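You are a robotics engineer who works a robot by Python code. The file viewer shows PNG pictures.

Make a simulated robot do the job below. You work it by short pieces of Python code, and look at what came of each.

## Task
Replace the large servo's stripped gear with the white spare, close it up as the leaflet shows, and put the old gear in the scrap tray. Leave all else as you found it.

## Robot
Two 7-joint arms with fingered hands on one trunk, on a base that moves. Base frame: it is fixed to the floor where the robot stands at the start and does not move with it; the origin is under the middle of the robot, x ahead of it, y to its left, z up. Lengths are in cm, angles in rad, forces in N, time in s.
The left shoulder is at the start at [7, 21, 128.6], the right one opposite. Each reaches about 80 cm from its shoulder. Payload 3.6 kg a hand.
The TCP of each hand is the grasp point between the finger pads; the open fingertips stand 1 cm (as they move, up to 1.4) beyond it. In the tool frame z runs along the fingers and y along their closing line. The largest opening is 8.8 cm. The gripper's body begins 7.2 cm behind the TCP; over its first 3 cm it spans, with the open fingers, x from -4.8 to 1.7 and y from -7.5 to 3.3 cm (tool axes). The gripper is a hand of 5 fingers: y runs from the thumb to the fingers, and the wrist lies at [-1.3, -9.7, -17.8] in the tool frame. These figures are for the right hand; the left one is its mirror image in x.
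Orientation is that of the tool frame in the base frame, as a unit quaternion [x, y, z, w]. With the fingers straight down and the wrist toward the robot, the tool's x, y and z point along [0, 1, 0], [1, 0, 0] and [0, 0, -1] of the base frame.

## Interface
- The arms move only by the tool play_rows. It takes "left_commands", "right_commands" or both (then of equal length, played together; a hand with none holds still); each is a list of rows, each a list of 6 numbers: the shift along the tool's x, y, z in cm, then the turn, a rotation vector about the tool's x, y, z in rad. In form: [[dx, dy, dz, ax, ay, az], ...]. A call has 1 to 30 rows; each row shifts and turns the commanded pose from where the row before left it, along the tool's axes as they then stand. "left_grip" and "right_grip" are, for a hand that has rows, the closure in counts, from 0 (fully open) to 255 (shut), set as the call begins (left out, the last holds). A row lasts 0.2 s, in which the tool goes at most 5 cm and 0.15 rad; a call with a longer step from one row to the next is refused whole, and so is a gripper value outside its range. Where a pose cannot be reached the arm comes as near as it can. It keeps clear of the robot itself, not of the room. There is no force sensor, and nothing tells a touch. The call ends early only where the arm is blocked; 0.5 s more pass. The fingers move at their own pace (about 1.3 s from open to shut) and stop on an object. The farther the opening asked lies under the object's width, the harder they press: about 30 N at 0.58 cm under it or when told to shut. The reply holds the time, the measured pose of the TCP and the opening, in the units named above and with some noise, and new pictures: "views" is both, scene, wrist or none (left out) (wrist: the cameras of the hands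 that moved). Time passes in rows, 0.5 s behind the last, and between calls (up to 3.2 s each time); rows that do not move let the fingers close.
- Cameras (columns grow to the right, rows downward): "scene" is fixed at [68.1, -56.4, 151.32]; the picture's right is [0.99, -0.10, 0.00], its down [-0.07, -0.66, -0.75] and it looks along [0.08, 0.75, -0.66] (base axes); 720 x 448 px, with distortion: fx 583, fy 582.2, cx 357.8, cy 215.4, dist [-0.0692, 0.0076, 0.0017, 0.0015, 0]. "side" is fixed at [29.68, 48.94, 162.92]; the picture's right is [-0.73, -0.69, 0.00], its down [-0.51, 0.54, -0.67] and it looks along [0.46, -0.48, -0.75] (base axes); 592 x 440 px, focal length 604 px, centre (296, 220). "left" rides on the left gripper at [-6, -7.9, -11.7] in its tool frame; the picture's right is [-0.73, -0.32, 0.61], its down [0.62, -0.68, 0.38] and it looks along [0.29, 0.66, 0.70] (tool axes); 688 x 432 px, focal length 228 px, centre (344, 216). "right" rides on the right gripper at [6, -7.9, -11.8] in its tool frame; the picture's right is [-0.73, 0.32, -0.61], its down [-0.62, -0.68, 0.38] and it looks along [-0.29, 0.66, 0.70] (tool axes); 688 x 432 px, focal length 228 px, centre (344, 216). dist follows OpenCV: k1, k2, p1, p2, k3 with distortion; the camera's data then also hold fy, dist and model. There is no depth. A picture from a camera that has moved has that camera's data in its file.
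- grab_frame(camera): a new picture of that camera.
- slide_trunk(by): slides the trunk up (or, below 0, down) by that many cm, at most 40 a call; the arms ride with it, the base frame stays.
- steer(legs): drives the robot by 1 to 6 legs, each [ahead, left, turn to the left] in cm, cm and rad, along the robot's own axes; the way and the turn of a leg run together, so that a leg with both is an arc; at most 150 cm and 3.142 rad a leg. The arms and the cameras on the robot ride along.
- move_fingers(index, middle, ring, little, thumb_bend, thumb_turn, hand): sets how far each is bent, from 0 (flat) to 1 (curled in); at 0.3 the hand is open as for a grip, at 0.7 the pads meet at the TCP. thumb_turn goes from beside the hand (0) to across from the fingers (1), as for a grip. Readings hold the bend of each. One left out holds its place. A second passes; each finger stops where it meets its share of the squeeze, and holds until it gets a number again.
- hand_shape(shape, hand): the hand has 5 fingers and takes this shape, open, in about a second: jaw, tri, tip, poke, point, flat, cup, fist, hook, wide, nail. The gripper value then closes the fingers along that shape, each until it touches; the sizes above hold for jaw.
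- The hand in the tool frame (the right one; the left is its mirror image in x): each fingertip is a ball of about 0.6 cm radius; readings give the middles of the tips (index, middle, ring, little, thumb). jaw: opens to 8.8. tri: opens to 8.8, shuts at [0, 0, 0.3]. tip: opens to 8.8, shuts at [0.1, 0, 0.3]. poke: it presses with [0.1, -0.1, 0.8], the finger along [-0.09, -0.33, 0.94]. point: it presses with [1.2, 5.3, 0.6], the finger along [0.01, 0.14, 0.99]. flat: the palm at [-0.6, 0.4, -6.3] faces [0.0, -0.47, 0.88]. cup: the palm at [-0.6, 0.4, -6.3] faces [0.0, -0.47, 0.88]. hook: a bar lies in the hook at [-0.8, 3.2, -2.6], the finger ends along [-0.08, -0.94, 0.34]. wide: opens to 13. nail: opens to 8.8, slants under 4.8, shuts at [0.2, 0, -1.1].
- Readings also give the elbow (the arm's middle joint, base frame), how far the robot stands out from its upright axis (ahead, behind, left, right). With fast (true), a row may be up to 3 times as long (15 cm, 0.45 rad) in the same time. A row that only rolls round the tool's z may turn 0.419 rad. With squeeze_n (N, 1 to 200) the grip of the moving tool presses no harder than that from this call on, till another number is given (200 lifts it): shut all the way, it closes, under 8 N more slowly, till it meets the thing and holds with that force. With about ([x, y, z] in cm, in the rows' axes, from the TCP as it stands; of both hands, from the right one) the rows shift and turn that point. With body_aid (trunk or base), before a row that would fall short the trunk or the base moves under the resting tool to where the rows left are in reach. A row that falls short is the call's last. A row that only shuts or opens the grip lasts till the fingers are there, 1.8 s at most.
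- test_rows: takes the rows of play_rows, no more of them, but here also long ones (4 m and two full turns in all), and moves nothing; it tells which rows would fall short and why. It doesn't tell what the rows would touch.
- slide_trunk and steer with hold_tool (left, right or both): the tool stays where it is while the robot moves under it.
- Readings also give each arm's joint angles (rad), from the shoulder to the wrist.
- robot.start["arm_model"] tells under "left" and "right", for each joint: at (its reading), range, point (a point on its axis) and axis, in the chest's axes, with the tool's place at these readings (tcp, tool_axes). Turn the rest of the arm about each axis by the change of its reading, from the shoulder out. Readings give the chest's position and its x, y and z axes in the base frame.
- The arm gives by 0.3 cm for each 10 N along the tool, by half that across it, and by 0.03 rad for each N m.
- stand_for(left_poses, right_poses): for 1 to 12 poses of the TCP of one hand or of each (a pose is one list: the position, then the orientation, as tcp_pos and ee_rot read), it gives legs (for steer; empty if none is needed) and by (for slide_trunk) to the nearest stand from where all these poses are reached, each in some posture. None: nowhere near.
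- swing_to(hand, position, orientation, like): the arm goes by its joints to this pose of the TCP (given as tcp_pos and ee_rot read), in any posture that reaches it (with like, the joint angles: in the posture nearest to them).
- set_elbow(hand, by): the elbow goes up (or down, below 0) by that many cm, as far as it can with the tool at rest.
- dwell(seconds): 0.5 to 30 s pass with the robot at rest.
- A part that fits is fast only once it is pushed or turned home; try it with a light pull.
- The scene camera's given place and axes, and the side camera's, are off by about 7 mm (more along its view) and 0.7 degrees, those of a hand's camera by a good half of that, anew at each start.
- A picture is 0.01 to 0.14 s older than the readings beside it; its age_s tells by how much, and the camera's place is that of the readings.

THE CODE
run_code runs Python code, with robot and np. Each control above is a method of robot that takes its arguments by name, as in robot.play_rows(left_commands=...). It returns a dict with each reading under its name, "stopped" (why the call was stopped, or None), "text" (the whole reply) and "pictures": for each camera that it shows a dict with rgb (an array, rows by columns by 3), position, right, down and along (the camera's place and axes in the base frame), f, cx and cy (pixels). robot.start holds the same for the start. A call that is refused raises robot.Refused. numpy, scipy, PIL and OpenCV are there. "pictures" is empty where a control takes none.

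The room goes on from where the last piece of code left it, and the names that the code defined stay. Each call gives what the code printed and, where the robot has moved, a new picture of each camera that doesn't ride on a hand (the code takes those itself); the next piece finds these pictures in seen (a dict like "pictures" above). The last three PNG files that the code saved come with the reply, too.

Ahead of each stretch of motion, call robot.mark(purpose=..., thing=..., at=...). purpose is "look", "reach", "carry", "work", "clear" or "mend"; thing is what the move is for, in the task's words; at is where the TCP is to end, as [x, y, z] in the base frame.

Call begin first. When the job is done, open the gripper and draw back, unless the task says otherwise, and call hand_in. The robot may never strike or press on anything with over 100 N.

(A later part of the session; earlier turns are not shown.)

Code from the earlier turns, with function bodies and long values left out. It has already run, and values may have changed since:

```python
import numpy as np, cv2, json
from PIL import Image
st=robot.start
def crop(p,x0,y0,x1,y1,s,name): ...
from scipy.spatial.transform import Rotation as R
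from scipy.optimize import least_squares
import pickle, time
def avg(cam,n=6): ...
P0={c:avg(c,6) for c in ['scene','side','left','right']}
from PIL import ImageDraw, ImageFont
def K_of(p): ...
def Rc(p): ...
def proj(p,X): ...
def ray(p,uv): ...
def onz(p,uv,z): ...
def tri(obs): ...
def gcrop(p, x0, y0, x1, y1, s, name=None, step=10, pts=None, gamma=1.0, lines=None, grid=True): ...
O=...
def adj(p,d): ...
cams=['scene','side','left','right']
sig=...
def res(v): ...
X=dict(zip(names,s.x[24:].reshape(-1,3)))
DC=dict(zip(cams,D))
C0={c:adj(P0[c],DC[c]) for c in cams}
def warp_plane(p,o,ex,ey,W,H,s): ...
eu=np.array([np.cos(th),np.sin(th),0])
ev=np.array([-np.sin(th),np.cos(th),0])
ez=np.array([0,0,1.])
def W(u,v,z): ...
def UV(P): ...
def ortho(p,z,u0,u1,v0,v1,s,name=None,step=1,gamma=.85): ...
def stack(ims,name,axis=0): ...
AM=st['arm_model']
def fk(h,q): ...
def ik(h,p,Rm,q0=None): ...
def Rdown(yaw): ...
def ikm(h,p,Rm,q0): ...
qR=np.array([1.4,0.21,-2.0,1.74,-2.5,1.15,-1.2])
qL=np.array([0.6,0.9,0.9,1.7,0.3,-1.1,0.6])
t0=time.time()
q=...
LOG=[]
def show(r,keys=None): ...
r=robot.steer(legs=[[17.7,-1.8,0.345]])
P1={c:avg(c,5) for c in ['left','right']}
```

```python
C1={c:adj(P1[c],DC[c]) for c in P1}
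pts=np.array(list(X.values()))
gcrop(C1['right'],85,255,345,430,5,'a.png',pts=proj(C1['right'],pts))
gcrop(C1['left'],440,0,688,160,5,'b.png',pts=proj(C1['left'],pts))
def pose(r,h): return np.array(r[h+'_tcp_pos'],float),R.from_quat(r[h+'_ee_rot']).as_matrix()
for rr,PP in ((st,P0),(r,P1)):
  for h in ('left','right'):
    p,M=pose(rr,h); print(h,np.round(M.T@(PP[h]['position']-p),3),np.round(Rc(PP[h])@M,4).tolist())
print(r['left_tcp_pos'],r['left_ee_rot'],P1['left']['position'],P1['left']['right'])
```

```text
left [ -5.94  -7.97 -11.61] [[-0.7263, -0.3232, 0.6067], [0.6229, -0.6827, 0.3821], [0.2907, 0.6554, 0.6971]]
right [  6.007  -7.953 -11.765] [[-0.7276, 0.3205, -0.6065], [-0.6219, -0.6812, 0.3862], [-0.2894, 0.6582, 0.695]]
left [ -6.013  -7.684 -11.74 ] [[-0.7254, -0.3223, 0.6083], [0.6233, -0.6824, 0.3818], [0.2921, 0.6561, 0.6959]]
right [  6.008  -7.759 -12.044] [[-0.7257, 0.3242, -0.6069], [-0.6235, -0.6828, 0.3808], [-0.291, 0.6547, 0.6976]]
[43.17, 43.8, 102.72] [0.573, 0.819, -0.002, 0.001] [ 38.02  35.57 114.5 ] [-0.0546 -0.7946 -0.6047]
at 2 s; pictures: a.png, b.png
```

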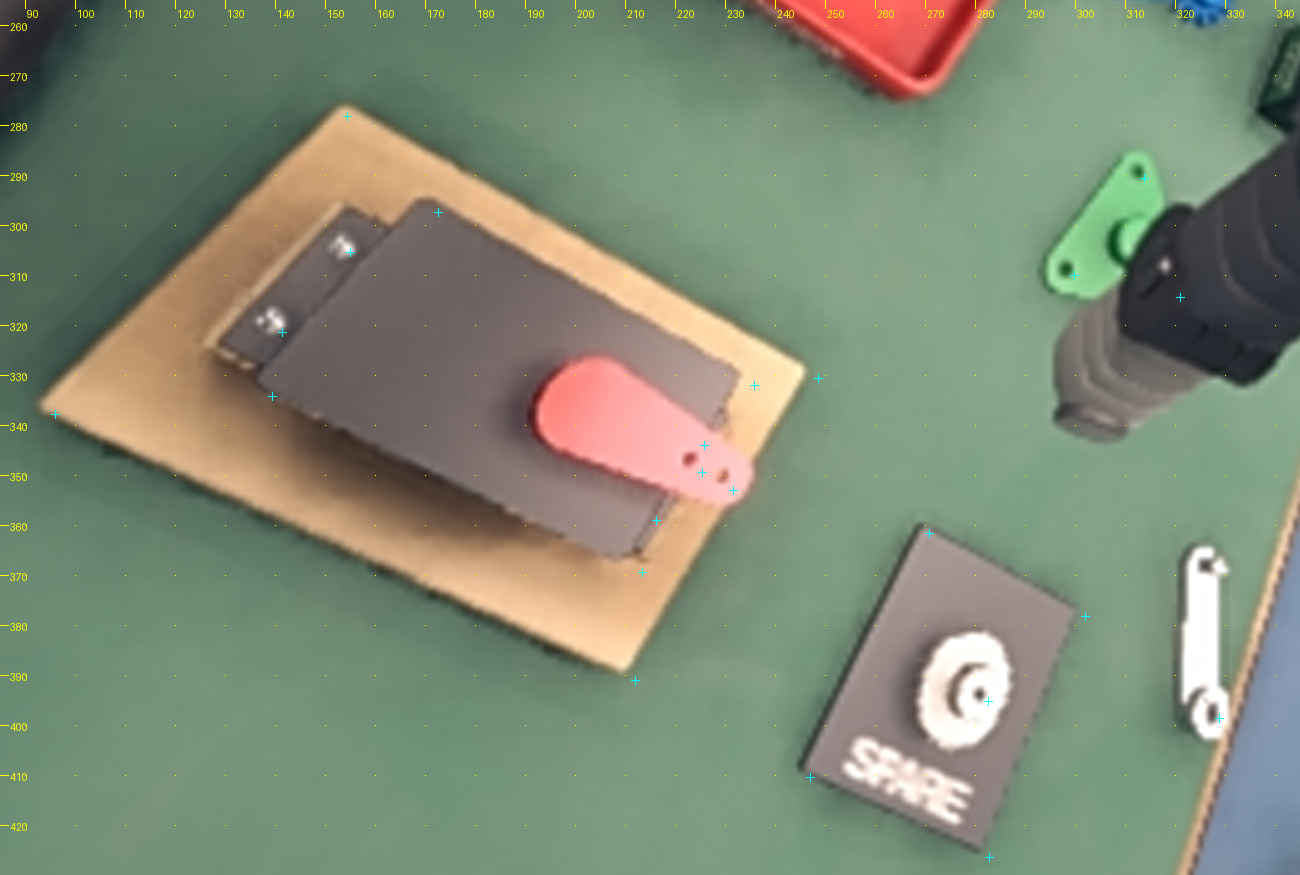

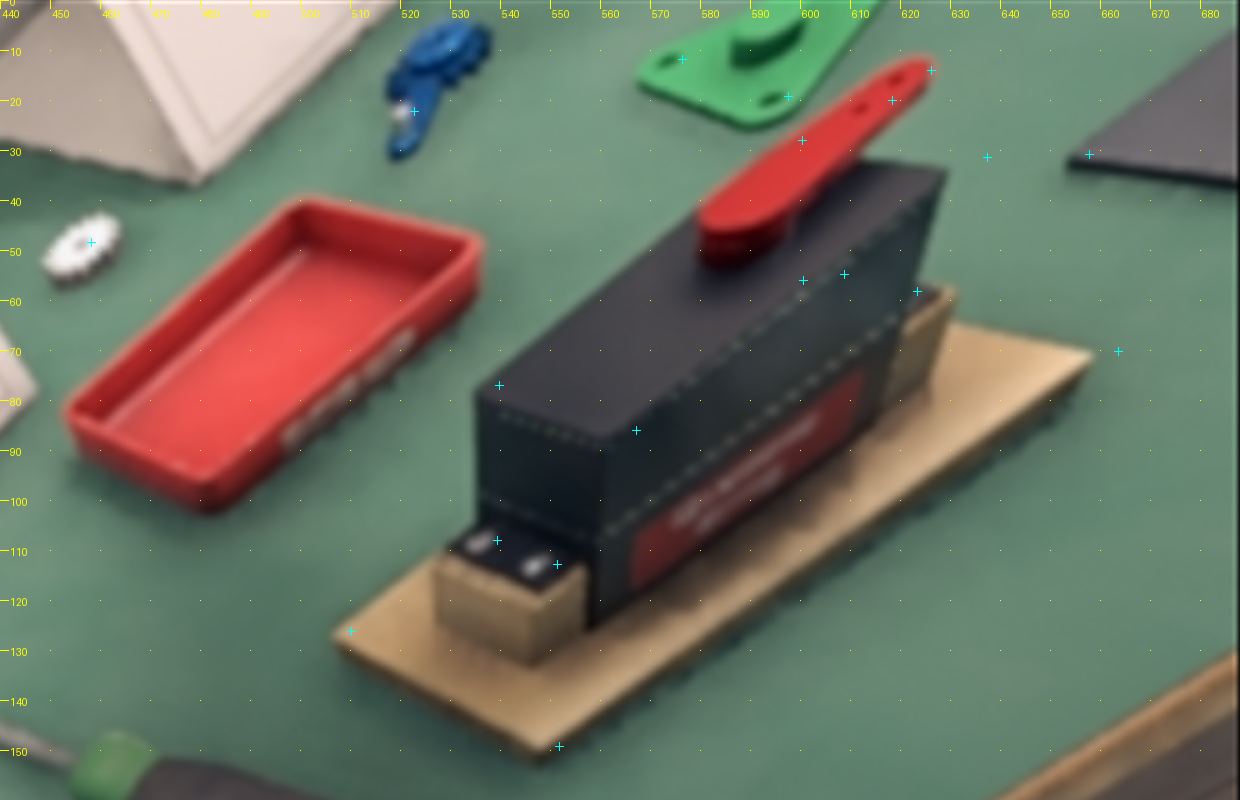

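```python
VIEWS={}; OBS=[]
def addview(name,p,group):
    q=dict(p)
    if q['cam']!='scene': q['cx']=p['cx']-.5; q['cy']=p['cy']-.5
    q['group']=group; VIEWS[name]=q
for c in cams: addview(c+'0',P0[c],0)
for n in O:
    for c in O[n]: OBS.append((c+'0',n,np.array(O[n][c],float),.45))
addview('right1',P1['right'],1); addview('left1',P1['left'],1)
def addobs(v,d,sg=.45):
    for n,uv in d.items(): OBS.append((v,n,np.array(uv,float),sg))
addobs('right1',{'bd+f':(154,275.6),'bd+n':(92.6,336.2),'bd-n':(210.2,389.4),'bd-f':(246.2,328.6),'cv+f':(169.6,294),'cv+n':(136.2,331),'cv-f':(233.4,329.6),'cv-n':(210.8,367),'hornO':(229.4,350.2),'hornI':(223,346.8),'sc+f':(153.6,304.2),'sc+n':(139.2,319.2),'spare':(280.8,393.6),'cardD':(269.4,359.6),'cardA':(300.2,376.4),'cardB':(281,425.2),'cardC':(245.4,408.4),'g1':(312.6,289.4),'g2':(298.2,308.8),'wl':(327.4,397.6),'wg':(300,197.5),'post':(379.5,339)})
addobs('left1',{'bd+f':(506.2,127),'bd+n':(547.6,150),'bd-n':(658.6,71.2),'cv+f':(534.8,78.2),'cv+n':(560.8,85),'cv-n':(629.6,34.4),'hornO':(619.2,15.6),'hornI':(612,21.4),'sc+f':(535.8,108.6),'sc+n':(547,113.2),'g1':(573.6,12.4),'g2':(594,20),'cardD':(653.2,31.6),'wg':(456.4,49),'bp':(520.2,22.4)})
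from scipy.sparse import lil_matrix
def BA(verbose=True,s0=(.15,.003),s1=(.04,.0015)):
    global X,DC,DV,CV
    names=sorted({o[1] for o in OBS}); vn=list(VIEWS); hv=[v for v in vn if VIEWS[v]['cam'] in('left','right')]
    x0=[DC[c] for c in cams]+[DV.get(v,np.zeros(6)) for v in hv]
    X0=[]
    for n in names:
        X0.append(X[n] if n in X else tri([(adj(VIEWS[o[0]],DC[VIEWS[o[0]]['cam']]),o[2]) for o in OBS if o[1]==n])[0])
    nc=6*len(x0); idx={n:i for i,n in enumerate(names)}
    byv={v:[o for o in OBS if o[0]==v] for v in vn}
    arr={v:(np.array([idx[o[1]] for o in byv[v]],int),np.array([o[2] for o in byv[v]]),np.array([o[3] for o in byv[v]])) for v in vn if byv[v]}
    def camv(v,D):
        d=D[cams.index(VIEWS[v]['cam'])].copy()
        if v in hv: d+=D[4+hv.index(v)]
        return adj(VIEWS[v],d)
    def res(x):
        D=x[:nc].reshape(-1,6);Xs=x[nc:].reshape(-1,3); r=[]
        for v,(ii,uv,sg) in arr.items():
            e=(proj(camv(v,D),Xs[ii])-uv)/sg[:,None]; e=e/(1+(e/2)**2)**.25; r.append(e.ravel())
        r+=[D[i]/sig[c] for i,c in enumerate(cams)]
        for j,v in enumerate(hv):
            a,b=s0 if VIEWS[v]['group']==0 else s1
            r.append(D[4+j]/[a,a,a,b,b,b])
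        return np.concatenate(r)
    s=least_squares(res,np.r_[np.ravel(x0),np.ravel(X0)],x_scale='jac')
    D=s.x[:nc].reshape(-1,6); X.update(dict(zip(names,s.x[nc:].reshape(-1,3))))
    DC=dict(zip(cams,D[:4])); DV=dict(zip(hv,D[4:])); CV={v:camv(v,D) for v in vn}
    cov=np.linalg.inv(s.jac.T@s.jac); sd=np.sqrt(np.diag(cov))
    if verbose:
        np.set_printoptions(suppress=True,linewidth=160)
        for i,c in enumerate(cams): print(c,np.round(DC[c],4),np.round(sd[6*i:6*i+3],2))
        for v in hv: print(v,np.round(DV[v],4))
        for v,(ii,uv,sg) in arr.items():
            e=proj(CV[v],s.x[nc:].reshape(-1,3)[ii])-uv; print(v,'rms',np.round(np.sqrt((e**2).mean()),2),[(names[i],np.round(x,1).tolist()) for i,x in zip(ii,e) if np.abs(x).max()>1])
DV={}
BA(s0=(.05,.002))
for n in X: print(n,np.round(UV(X[n]),2))
```

```text
scene [ 0.0887  0.174  -1.6882 -0.0049 -0.0022 -0.0053] [0.32 0.32 0.43]
side [-0.4188  0.0087  0.286   0.0053  0.0005 -0.0013] [0.25 0.26 0.28]
left [ 0.1933  0.1973 -0.5688 -0.0022  0.0021  0.0045] [0.15 0.14 0.2 ]
right [-0.213  -0.0623 -0.3383 -0.0009  0.0039  0.0025] [0.16 0.14 0.23]
left0 [-0.0211 -0.0051  0.0046 -0.0009  0.0013  0.0014]
right0 [-0.0363 -0.0145 -0.0266 -0.0005  0.0024  0.0007]
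right1 [ 0.0162  0.0072  0.0126  0.0001 -0.0008 -0.0001]
left1 [ 0.0199  0.0098 -0.0104  0.0002 -0.0004 -0.0001]
scene0 rms 0.24 []
side0 rms 0.2 []
left0 rms 0.26 []
right0 rms 0.22 []
right1 rms 0.2 []
left1 rms 0.4 [('cv+n', [0.4, 1.9])]
hornO [ 3.77 -0.01 88.7 ]
hornI [ 3.05 -0.01 88.72]
spare [14.23 -0.98 81.67]
cardA [17.04  1.79 79.73]
cardB [17.03 -3.76 79.75]
cardC [11.5  -3.74 79.73]
cardD [11.47  1.75 79.74]
bd+f [-6.83  3.49 80.5 ]
bd+n [-6.8  -3.49 80.42]
bd-n [ 6.22 -3.47 80.47]
bd-f [ 6.17  3.5  80.52]
cv+f [-3.81  1.73 87.41]
cv+n [-3.81 -1.75 87.46]
cv-n [ 3.37 -1.69 87.33]
cv-f [ 3.3   1.79 87.32]
sc+f [-4.54  0.84 83.41]
sc+n [-4.55 -0.83 83.48]
sc-n [ 3.95 -0.81 83.5 ]
sc-f [ 3.93  0.79 83.54]
g1 [12.82 13.56 79.8 ]
g2 [12.    9.56 79.79]
g3 [15.88 10.86 79.81]
wg [ 1.74 27.28 80.36]
ss [17.31 19.26 83.69]
bp [ 8.9  19.19 80.82]
wl [22.09  1.04 80.59]
post [28.2  12.25 82.09]
at 2 s; pictures: none, as the robot has not moved
```

```python
So=np.mean([X[k] for k in ['bd+f','bd+n','bd-n','bd-f','cv-n','cv+n','cv-f','cv+f']],0)*[1,1,0]
print(So,UV(X['hornO']),UV(X['hornI']))
stack([ortho(CV[c],88.71,-1,6,-1.5,1.5,110,step=.5) for c in ['side0','right0','right1','left1']],'a.png')
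def sideview(p,v,u0,u1,z0,z1,s,step=.5,gamma=.6):
    im=warp_plane(p,W(u0,v,z1),eu,-ez,u1-u0,z1-z0,s); im=((im/255.)**gamma*255).astype(np.uint8)
    I=Image.fromarray(im);D=ImageDraw.Draw(I,'RGBA')
    for u in np.arange(np.ceil(u0/step)*step,u1,step):
        D.line([((u-u0)*s,0),((u-u0)*s,I.size[1])],fill=(255,255,0,40)); D.text(((u-u0)*s+2,2),'%g'%u,fill=(255,255,0,255))
    for z in np.arange(np.ceil(z0/step)*step,z1,step):
        D.line([(0,(z1-z)*s),(I.size[0],(z1-z)*s)],fill=(255,255,0,40)); D.text((2,(z1-z)*s+2),'%g'%z,fill=(255,255,0,255))
    return I
stack([sideview(CV[c],-1.75,-5.5,5.5,80,89.5,65) for c in ['right0','left1']],'b.png')
stack([sideview(CV[c],-.7,-1,6,86.5,89.5,110) for c in ['right0','left1','scene0']],'c.png')
qL=np.array(r['left_joint angles']); qR=np.array(r['right_joint angles'])
for zc in (122,119,116):
    q=qL.copy()
    for t in np.linspace(0,1,6):
        q,e,mg=ikm('left',np.array([38,31,-25.6])*(1-t)+t*np.array([50.4,.6,89-zc]),Rdown(0),q)
    print(zc,np.round(q,2),round(e,2),round(mg,2),np.round(fk('left',q)[2][3],1))
    for tgt in [(22,-3,97),(22,0,93),(24,2,93)]:
        q,e,mg=ikm('right',np.array([50.4+tgt[1],1.9-tgt[0],tgt[2]-zc]),Rdown(0),qR); print('   ',tgt,np.round(q,2),round(e,2),round(mg,2))
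```

```text
[64.94464657 20.66712229  0.        ] [ 4.0395495  -0.02392306 88.69919929] [ 3.32290753 -0.02313765 88.71768416]
122 [-1.15  2.57  0.77  2.14  0.75 -0.82  1.95] 12.2 0.0 [32.  35.9  9.1]
    (22, -3, 97) [ 1.61  1.05 -1.88  2.22 -2.38  1.16 -1.74] 0.01 0.26
    (22, 0, 93) [ 1.33  1.   -1.67  2.06 -2.46  1.13 -1.84] 0.0 0.28
    (24, 2, 93) [ 1.35  1.01 -1.67  1.98 -2.41  1.06 -1.92] 0.0 0.35
119 [-1.15  2.57  0.83  2.13  0.82 -0.87  1.89] 10.6 0.0 [32.1 35.8  9.3]
    (22, -3, 97) [ 1.8   1.04 -1.99  2.24 -2.27  1.14 -1.74] 0.0 0.27
    (22, 0, 93) [ 1.45  1.01 -1.71  2.09 -2.38  1.15 -1.85] 0.01 0.26
    (24, 2, 93) [ 1.24  1.03 -1.45  2.01 -2.36  1.17 -2.02] 0.0 0.24
116 [-1.15  2.57  0.9   2.13  0.88 -0.92  1.84] 9.15 0.0 [32.1 35.7  9.4]
    (22, -3, 97) [ 1.98  1.03 -2.09  2.25 -2.16  1.12 -1.74] 0.0 0.26
    (22, 0, 93) [ 1.68  1.   -1.89  2.12 -2.27  1.12 -1.81] 0.01 0.29
    (24, 2, 93) [ 1.46  1.04 -1.61  2.03 -2.27  1.16 -1.99] 0.01 0.25
at 2 s; pictures: a.png, b.png, c.png
```

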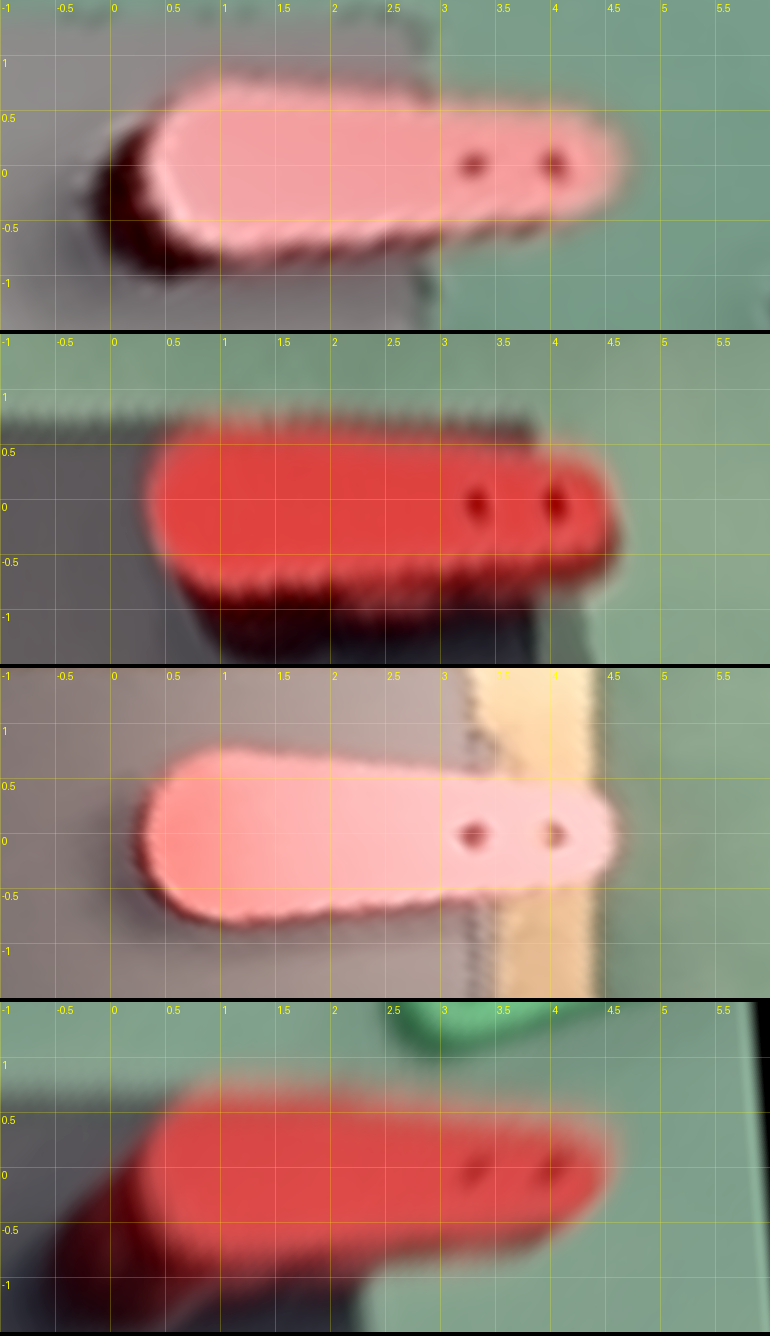

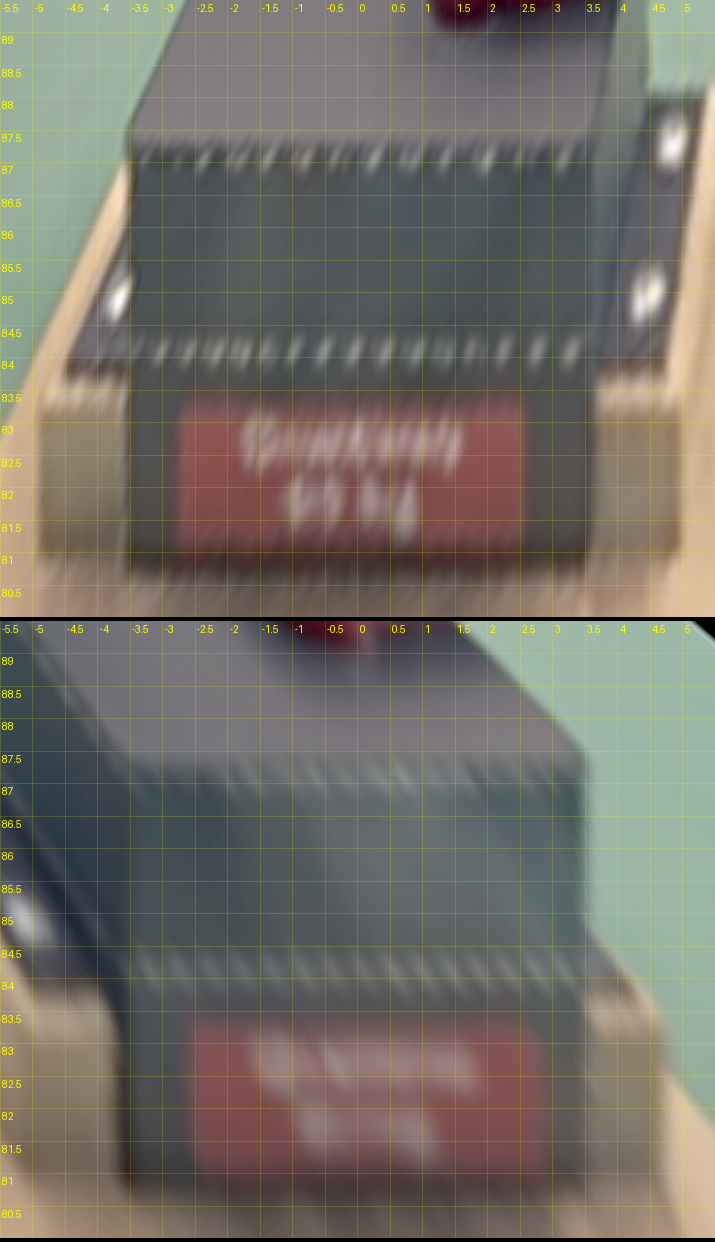

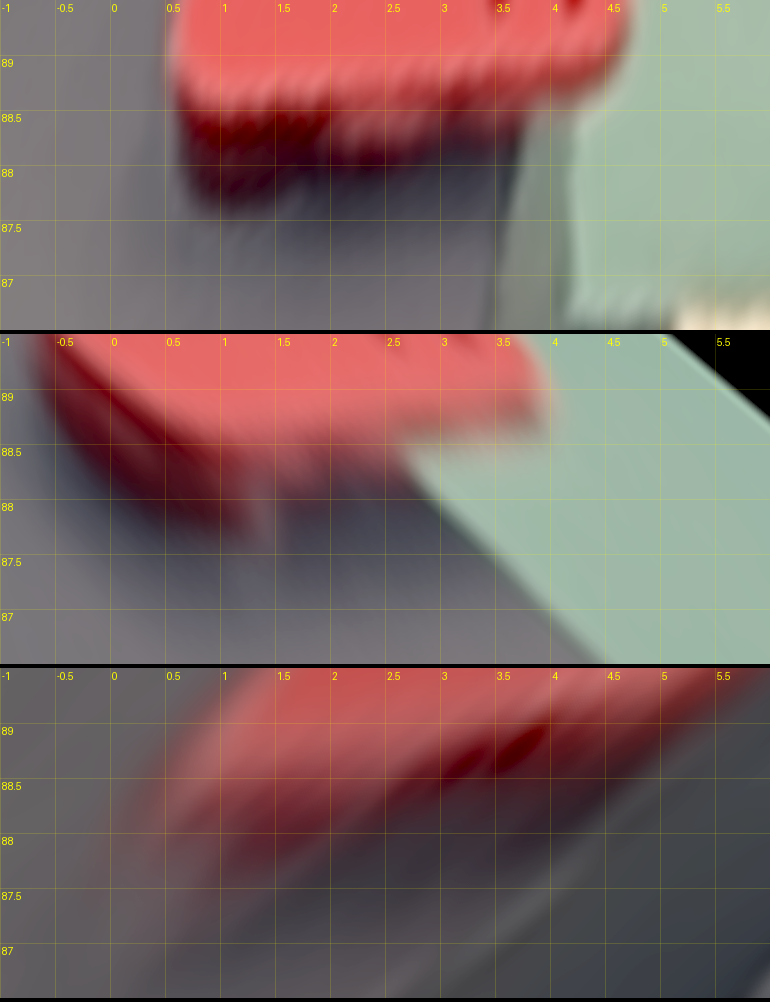

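```python
from scipy.spatial.transform import Slerp
from scipy.interpolate import PchipInterpolator
YAW=np.arctan2(ev[1],ev[0]); RD=Rdown(YAW)
def Rt(yaw=0,roll=0,pitch=0):
    # yaw about world z (left +), roll about tool y, pitch about tool x
    return Rdown(YAW+yaw)@R.from_rotvec([0,roll,0]).as_matrix()@R.from_rotvec([pitch,0,0]).as_matrix()
def rows_from(p0,M0,P,Ms):
    rows=[];p,M=p0,M0
    for q,N in zip(P,Ms):
        rows.append([float(x) for x in np.r_[M.T@(q-p),R.from_matrix(M.T@N).as_rotvec()]]); p,M=q,N
    return rows
def path(p0,M0,way,vmax=3.0,n=None,wmax=.11):
    # smooth path through waypoints [(pos,rot)], eased at both ends
    Ps=np.array([p0]+[w[0] for w in way]); Ms=[M0]+[w[1] for w in way]
    d=[max(np.linalg.norm(Ps[i+1]-Ps[i]),R.from_matrix(Ms[i].T@Ms[i+1]).magnitude()*vmax/wmax,1e-4) for i in range(len(way))]
    s=np.r_[0,np.cumsum(d)]; L=s[-1]
    if n is None: n=max(1,int(np.ceil(L/vmax*1.3)))
    t=np.arange(1,n+1)/n; e=.55*t+.45*(1-np.cos(np.pi*t))/2 if n>2 else t
    ss=np.clip(e*L,0,L)
    P=PchipInterpolator(s,Ps)(ss) if len(way)>1 else Ps[0]+np.outer(ss/L,Ps[1]-Ps[0])
    Rs=Slerp(s,R.from_matrix(Ms))(ss).as_matrix()
    return rows_from(p0,M0,P,Rs)
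CMD={h:pose(r,h) for h in ('left','right')}
rl=path(*CMD['left'],[(W(1.4,0,95),RD),(W(1.4,0,89),RD)]); rr_=path(*CMD['right'],[(W(22,0,96),RD)],n=len(rl))
print(len(rl))
t=robot.test_rows(left_commands=rl,right_commands=rr_); print(t['text'])
q4=lambda M:R.from_matrix(M).as_quat().tolist()
t=robot.stand_for(left_poses=[W(1.4,0,89).tolist()+q4(RD),W(1.4,0,94).tolist()+q4(RD)],right_poses=[W(*x).tolist()+q4(RD) for x in [(1,0,85),(1,0,94),(14,-1,82),(1,14,83),(5,-7,81),(22,0,94)]]); print(t['text'])
```

```text
18
every row is in reach
left fingertips at the last pose, as now bent (base frame): [[70.0, 20.3, 88.8], [69.6, 21.7, 88.8], [69.2, 23.0, 89.1], [68.5, 24.2, 90.7], [60.5, 17.5, 88.9]]
right fingertips at the last pose, as now bent (base frame): [[76.7, 1.9, 96.1], [77.3, 0.6, 96.0], [77.8, -0.7, 96.3], [78.0, -2.0, 97.9], [67.6, -1.9, 96.2]]
legs: [[15.0, 0.0, 0.0]]
by: 0.0
at 2 s; pictures: scene, side
```

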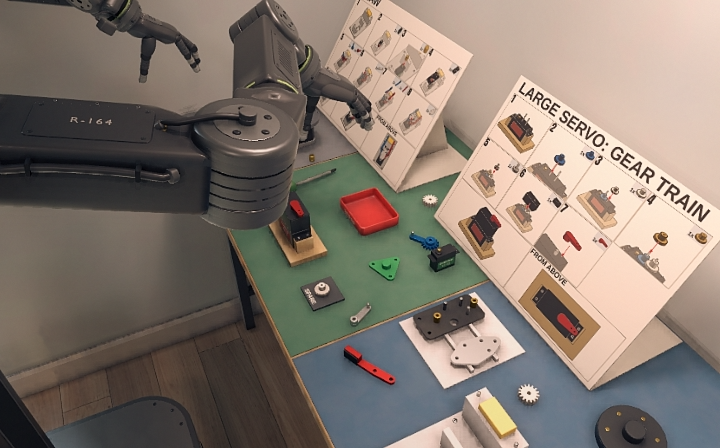

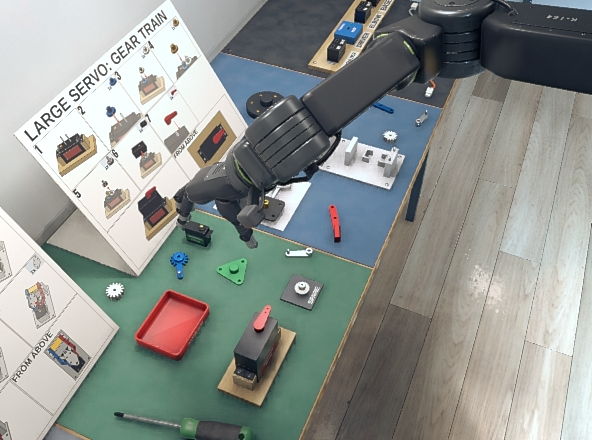

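```python
for dz in (0,6,9,12):
    print('--- trunk lower by',dz)
    for tg in [(1,0,85),(14,-1,82),(1,14,84),(5,-7,81),(-6,7,81),(22,0,95)]:
        rows=path(*CMD['right'],[(W(tg[0],tg[1],tg[2]+dz),RD)])
        t=robot.test_rows(right_commands=rows); print(tg,t['text'].split('\n')[0][:220])
    rows=path(*CMD['left'],[(W(1.4,0,95+dz),RD),(W(1.4,0,89+dz),RD)])
    print('left',robot.test_rows(left_commands=rows)['text'].split('\n')[0][:220])
print(t.keys())
```

```text
--- trunk lower by 0
(1, 0, 85) every row is in reach
(14, -1, 82) every row is in reach
(1, 14, 84) every row is in reach
(5, -7, 81) every row is in reach
(-6, 7, 81) every row is in reach
(22, 0, 95) every row is in reach
left every row is in reach
--- trunk lower by 6
(1, 0, 85) every row is in reach
(14, -1, 82) every row is in reach
(1, 14, 84) every row is in reach
(5, -7, 81) every row is in reach
(-6, 7, 81) every row is in reach
(22, 0, 95) every row is in reach
left every row is in reach
--- trunk lower by 9
(1, 0, 85) every row is in reach
(14, -1, 82) every row is in reach
(1, 14, 84) every row is in reach
(5, -7, 81) every row is in reach
(-6, 7, 81) every row is in reach
(22, 0, 95) every row is in reach
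left left hand would fall short: row 12, 13 (row 12: the arm would meet the other arm; short by 0.3 cm and 0.0 rad; another posture of the arm reaches the last pose; with body_aid the robot looks for a place from which the ro
--- trunk lower by 12
(1, 0, 85) every row is in reach
(14, -1, 82) every row is in reach
(1, 14, 84) every row is in reach
(5, -7, 81) every row is in reach
(-6, 7, 81) every row is in reach
(22, 0, 95) every row is in reach
left left hand would fall short: row 13 (row 13: the arm would meet the other arm; short by 0.7 cm and 0.0 rad; another posture of the arm reaches the last pose; with body_aid the robot looks for a place from which the rows a
dict_keys(['stopped', 'text', 'every row is in reach', 'right fingertips at the last pose, as now bent (base frame)', 'pictures'])
at 2 s; pictures: scene, side
```

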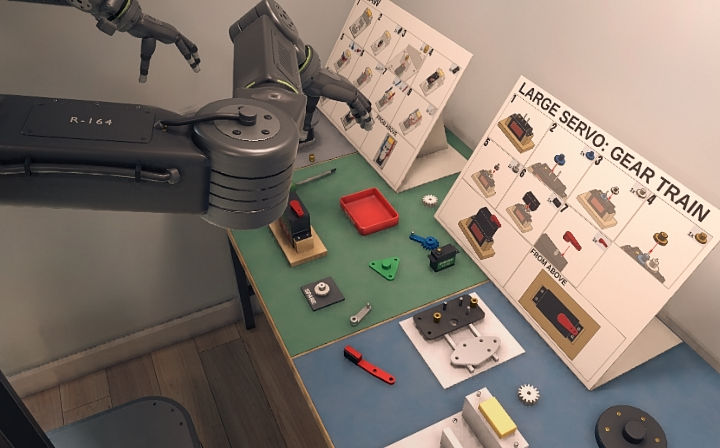

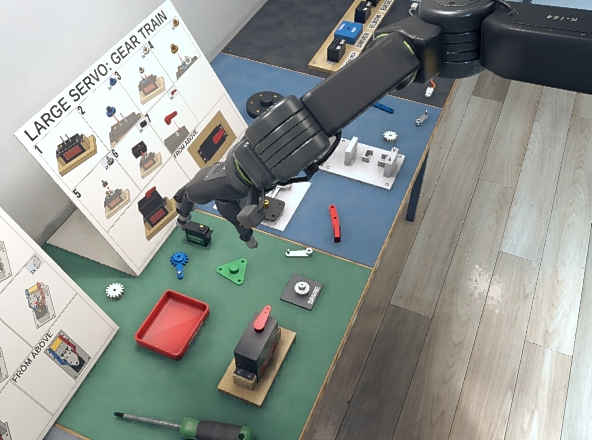

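```python
def brief(r):
    LOG.append(r)
    if r.get('stopped'): print('STOPPED',r['stopped'])
    print('t',r['time'],'trunk',r['chest position'])
    for h in ('left','right'):
        p,M=pose(r,h); e=R.from_matrix(CMD[h][1].T@M).as_rotvec()
        print(h,'uvz',np.round(UV(p),2),'err',np.round(UV(p)-UV(CMD[h][0]),2),'rot err',np.round(e,3),'w',r[h+'_grip_width'],'tips',[r[h+'_fingertips'][i] for i in (0,1,4)],'q',np.round(r[h+'_joint angles'],2))
def apply_rows(h,rows):
    p,M=CMD[h]
    for w in rows: p=p+M@np.array(w[:3]); M=M@R.from_rotvec(w[3:]).as_matrix()
    CMD[h]=(p,M)
def play(left=None,right=None,quiet=False,**kw):
    a={}
    if left is not None: a['left_commands']=left
    if right is not None: a['right_commands']=right
    r=robot.play_rows(**a,**kw)
    if left is not None: apply_rows('left',left)
    if right is not None: apply_rows('right',right)
    if quiet: LOG.append(r)
    else: brief(r)
    return r
def mark(purpose,thing,P): robot.mark(purpose=purpose,thing=thing,at=[round(float(x),1) for x in P])
def cnt(w): return int(round(255*(1-w/8.8)))
mark('reach',"large servo's red horn",W(1.4,0,88.9))
r=robot.slide_trunk(by=-7); 
r=robot.hand_shape(shape='tri',hand='left')
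r=robot.hand_shape(shape='tri',hand='right')
CMD={h:pose(r,h) for h in ('left','right')}
brief(r); print(r['left_fingertips'],r['right_fingertips'])
rl=path(*CMD['left'],[(W(-3,-1,94.5),RD),(W(1.4,0,92.5),RD)],n=15); rr_=path(*CMD['right'],[(W(23,1,96),RD)],n=10)+[[0]*6]*5
t=robot.test_rows(left_commands=rl,right_commands=rr_); print(t['text'])
if t['text'].startswith('every'):
    r=play(rl,rr_,left_grip=cnt(3.2),right_grip=cnt(5.6)); print(r['left_fingertips'],r['right_fingertips'])
    P2={c:avg(c,5) for c in ['left','right','side','scene']}
    gcrop(P2['right'],0,0,688,432,2,'a.png',step=50); gcrop(P2['left'],0,0,688,432,2,'b.png',step=50)
```

```text
t 5.5 trunk [18.05, 1.59, 121.42]
left uvz [-29.1  -12.69  95.82] err [0. 0. 0.] rot err [0. 0. 0.] w 8.62 tips [[-0.74, 4.85, 0.23], [0.72, 4.99, 0.27], [-0.06, -5.02, 0.11]] q [-0.56  1.32  0.32  2.47  0.76 -1.14  0.89]
right uvz [ 3.73  6.08 96.98] err [0. 0. 0.] rot err [0. 0. 0.] w 8.62 tips [[0.71, 4.89, 0.24], [-0.67, 5.0, 0.28], [0.02, -5.07, 0.02]] q [ 1.34  0.39 -1.49  1.68 -2.41  1.41 -1.82]
[[-0.74, 4.85, 0.23], [0.72, 4.99, 0.27], [2.17, -0.6, -4.65], [2.97, -0.67, -5.1], [-0.06, -5.02, 0.11]] [[0.71, 4.89, 0.24], [-0.67, 5.0, 0.28], [-2.13, -0.46, -4.41], [-3.05, -0.78, -4.6], [0.02, -5.07, 0.02]]
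every row is in reach
left fingertips at the last pose, as now bent (base frame): [[70.1, 20.2, 92.3], [69.7, 21.5, 92.2], [64.0, 20.9, 97.1], [63.6, 21.7, 97.6], [60.5, 17.5, 92.4]]
right fingertips at the last pose, as now bent (base frame): [[77.9, 1.4, 95.8], [78.5, 0.1, 95.7], [73.8, -3.0, 100.4], [73.8, -4.0, 100.6], [68.8, -2.6, 95.9]]
STOPPED stopped in row 2 (left hand): the arm was blocked; the commanded pose is now the measured one
t 6.4 trunk [18.09, 1.61, 121.29]
left uvz [-28.51 -12.45  95.75] err [-29.91 -12.45   3.25] rot err [ 0.    -0.003 -0.004] w 3.92 tips [[-0.68, 2.52, 0.41], [0.73, 2.32, 0.31], [-0.03, -2.64, 0.35]] q [-0.5   1.37  0.24  2.47  0.74 -1.13  0.95]
right uvz [ 4.39  5.81 97.01] err [-18.61   4.81   1.01] rot err [ 0.002 -0.004  0.   ] w 5.68 tips [[0.7, 3.41, 0.39], [-0.68, 3.4, 0.22], [0.01, -3.41, 0.26]] q [ 1.37  0.42 -1.52  1.7  -2.38  1.4  -1.8 ]
[[-0.68, 2.52, 0.41], [0.73, 2.32, 0.31], [2.17, -0.6, -4.65], [2.97, -0.67, -5.1], [-0.03, -2.64, 0.35]] [[0.7, 3.41, 0.39], [-0.68, 3.4, 0.22], [-2.08, -0.58, -4.7], [-3.16, -0.71, -5.18], [0.01, -3.41, 0.26]]
at 6 s; pictures: scene, side, a.png, b.png
```

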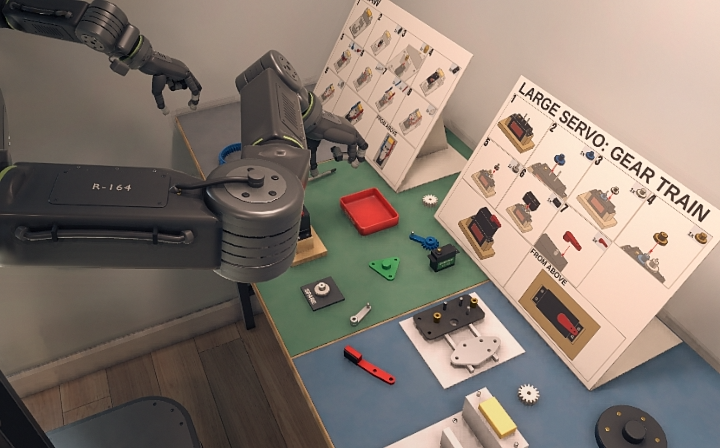

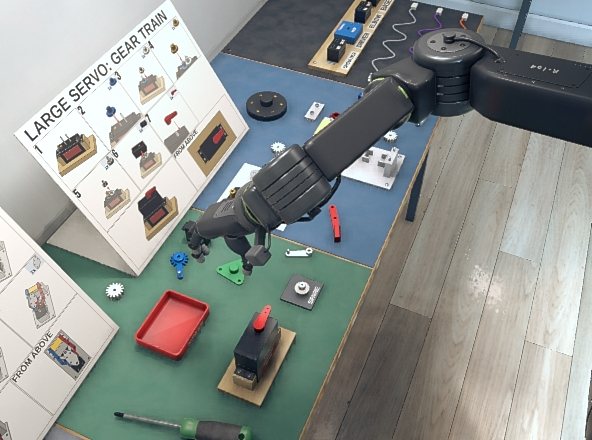

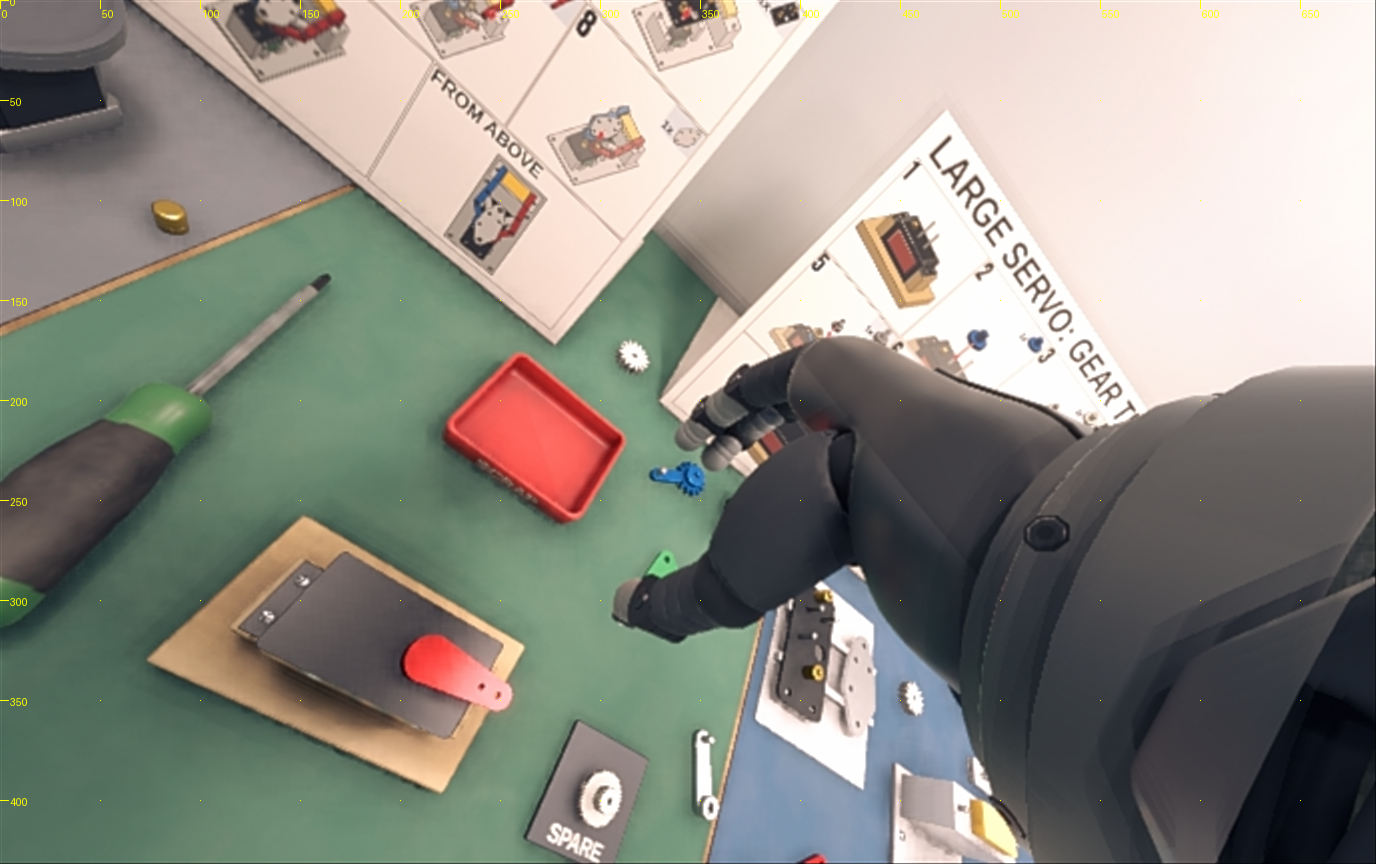

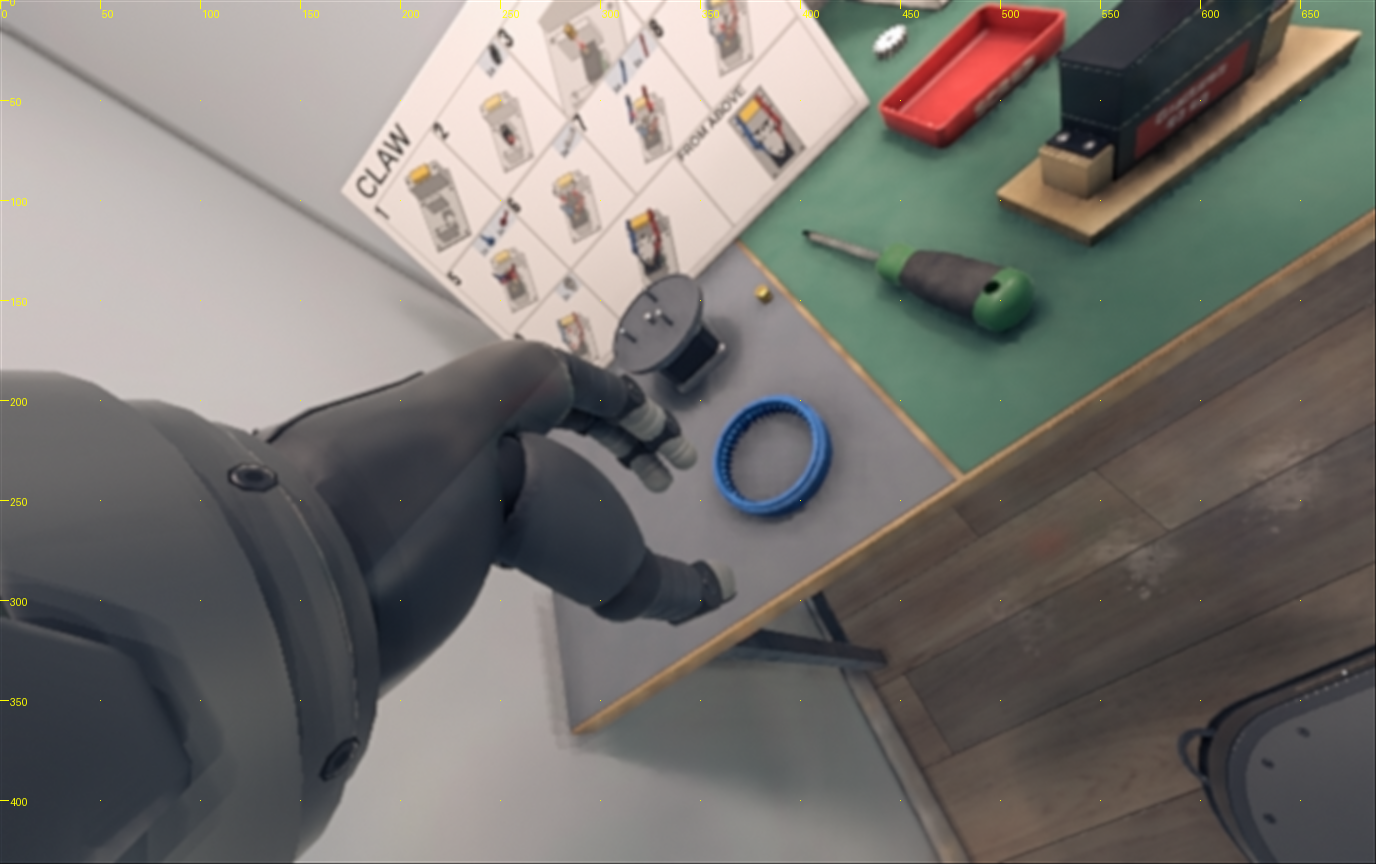

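```python
print(r['text'])
CMD={h:pose(r,h) for h in ('left','right')}
addview('left2',P2['left'],1); addview('right2',P2['right'],1)
cl=adj(VIEWS['left2'],DC['left'])
gcrop(cl,250,250,520,432,4,'a.png',gamma=.7,step=20)
for uv in [(414,298),(450,360),(487,431),(403,298),(470,431)]: print(uv,np.round(UV(onz(cl,uv,0)),1))
print('table corner',np.round(UV(onz(cl,(286,365),79.5)),1))
for uv in [(0,403),(120,365),(265,322)]: print('scene floor/wall',np.round(UV(onz(CV['scene0'],uv,0)),1))
print('elbow',UV(r['left_elbow']), [UV(x['left_elbow']).round(1) for x in LOG])
gcrop(P2['scene'],0,0,300,200,4,'b.png',gamma=.7,step=20)
```

```text
time: 6.4
left_tcp_pos: [43.57, 43.27, 95.75]
left_ee_rot: [0.573, 0.819, -0.001, 0.001]
left_grip_width: 3.92
left_shape: tri
left_bend: [0.52, 0.53, 0.95, 0.96, 0.49, 1.0]
left_fingertips: [[-0.68, 2.52, 0.41], [0.73, 2.32, 0.31], [2.17, -0.6, -4.65], [2.97, -0.67, -5.1], [-0.03, -2.64, 0.35]]
left_joint angles: [-0.497, 1.368, 0.243, 2.468, 0.745, -1.131, 0.949]
left_elbow: [7.16, 51.57, 115.34]
right_tcp_pos: [71.9, 18.51, 97.01]
right_ee_rot: [0.575, 0.818, -0.002, 0.001]
right_grip_width: 5.68
right_shape: tri
right_bend: [0.45, 0.44, 0.95, 0.96, 0.45, 0.99]
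right_fingertips: [[0.7, 3.41, 0.39], [-0.68, 3.4, 0.22], [-2.08, -0.58, -4.7], [-3.16, -0.71, -5.18], [0.01, -3.41, 0.26]]
right_joint angles: [1.368, 0.415, -1.518, 1.698, -2.384, 1.395, -1.803]
right_elbow: [61.79, -15.19, 115.65]
left joints allow a turn about the tool's z of: [3.84, -0.349]
right joints allow a turn about the tool's z of: [1.396, -0.873]
trunk travel left (down, up): [-75.1, 18.9]
robot x, y, heading: [18.16, 1.75, 0.348]
stands out: [62.6, 26.7, 58.7, 36.5]
chest position: [18.09, 1.61, 121.29]
chest axes: [[0.9399, 0.3415, -0.0024], [-0.3415, 0.9399, -0.0015], [0.0018, 0.0022, 1.0]]
stopped in row 2 (left hand): the arm was blocked; the commanded pose is now the measured one
(414, 298) [-52.6  12.    0. ]
(450, 360) [-52.3 -14.2   0. ]
(487, 431) [-53.2 -34.9   0. ]
(403, 298) [-57.3  14.6   0. ]
(470, 431) [-58.4 -33.5   0. ]
table corner [-53.4 -10.6  79.5]
scene floor/wall [-53.4 -80.6   0. ]
scene floor/wall [-51.8 -44.9   0. ]
scene floor/wall [-48.2   1.8   0. ]
elbow [-48.64977434 -43.90048618 115.34      ] [array([-48.9, -45.7, 120.9]), array([-48.7, -45.2, 114.4]), array([-48.6, -43.9, 115.3])]
at 6 s; pictures: a.png, b.png
```

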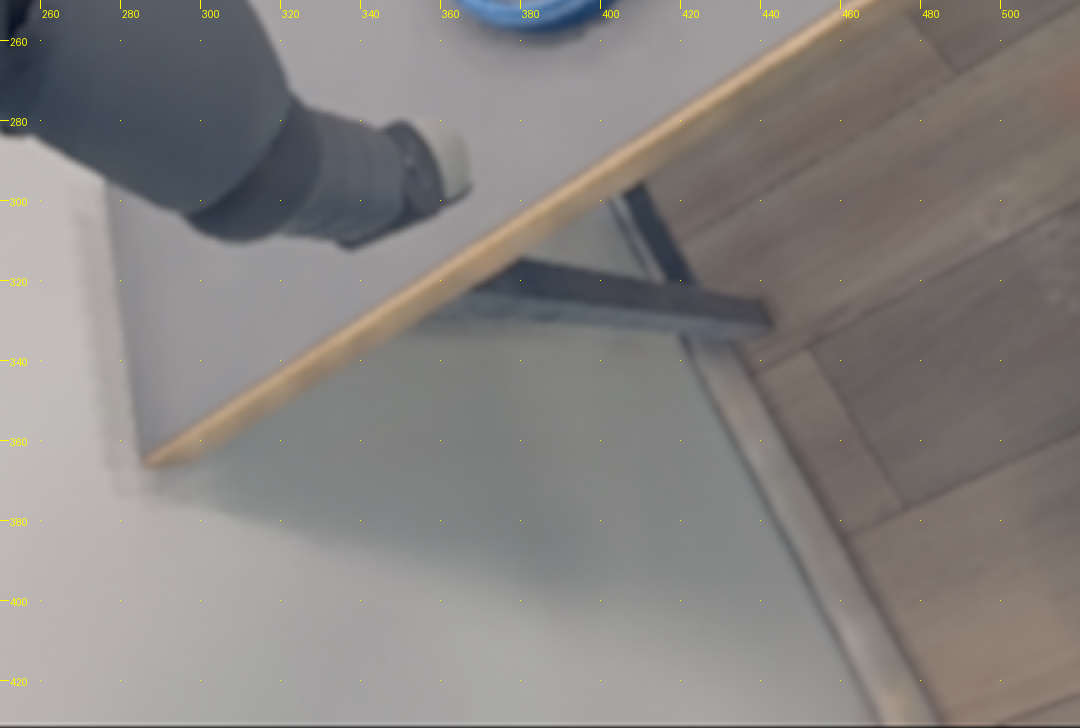

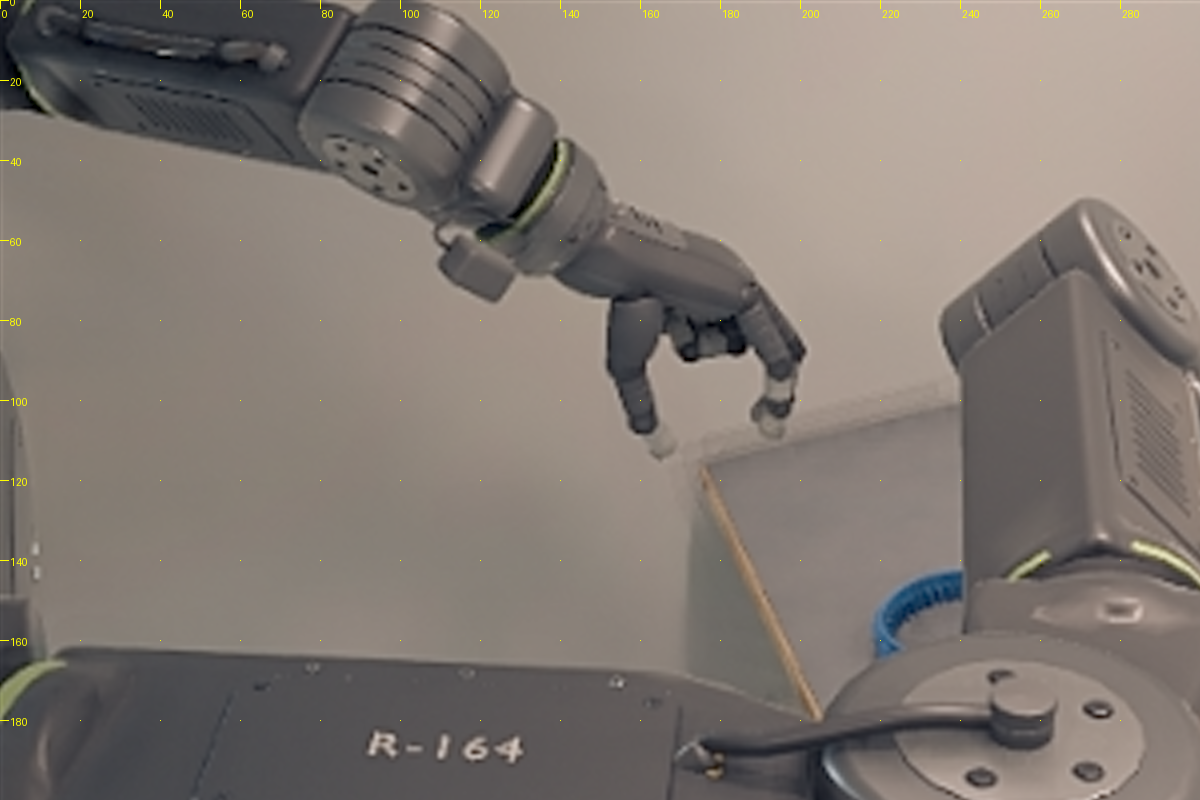

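```python
mark('mend','left elbow clear of the side wall',CMD['left'][0]+6*eu)
r=robot.steer(legs=[[0,-6,0]])
CMD={h:pose(r,h) for h in ('left','right')}; brief(r); print(r['robot x, y, heading'],UV([*r['robot x, y, heading'][:2],0]),r['stands out'],UV(r['left_elbow']))
P3={c:avg(c,5) for c in ['left','right']}
rl=path(*CMD['left'],[(W(-3,-1,94.5),RD),(W(1.4,0,92.5),RD)],n=13); rr_=path(*CMD['right'],[(W(24,1,96),RD)],n=8)+[[0]*6]*5
t=robot.test_rows(left_commands=rl,right_commands=rr_); print(t['text'])
```

```text
t 8.3 trunk [20.14, -3.93, 121.35]
left uvz [-22.54 -12.46  95.85] err [0. 0. 0.] rot err [0. 0. 0.] w 3.12 tips [[-0.73, 2.18, 0.38], [0.69, 2.21, 0.31], [0.04, -2.32, 0.31]] q [-0.5   1.37  0.24  2.47  0.74 -1.13  0.95]
right uvz [10.29  5.88 97.09] err [0. 0. 0.] rot err [0. 0. 0.] w 5.62 tips [[0.7, 3.41, 0.39], [-0.68, 3.4, 0.22], [0.01, -3.41, 0.26]] q [ 1.37  0.42 -1.52  1.7  -2.39  1.4  -1.8 ]
[19.98, -4.56, 0.351] [  8.50448336 -50.85175418   0.        ] [62.6, 26.7, 58.7, 36.6] [-42.93257017 -44.1094753  115.19      ]
every row is in reach
left fingertips at the last pose, as now bent (base frame): [[67.6, 19.3, 92.0], [67.2, 20.6, 92.1], [64.1, 21.0, 97.0], [63.7, 21.8, 97.5], [63.2, 18.5, 92.1]]
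right fingertips at the last pose, as now bent (base frame): [[76.9, 0.1, 95.5], [77.3, -1.2, 95.6], [74.0, -3.8, 100.5], [74.3, -4.8, 101.1], [70.7, -2.8, 95.6]]
at 8 s; pictures: scene, side
```

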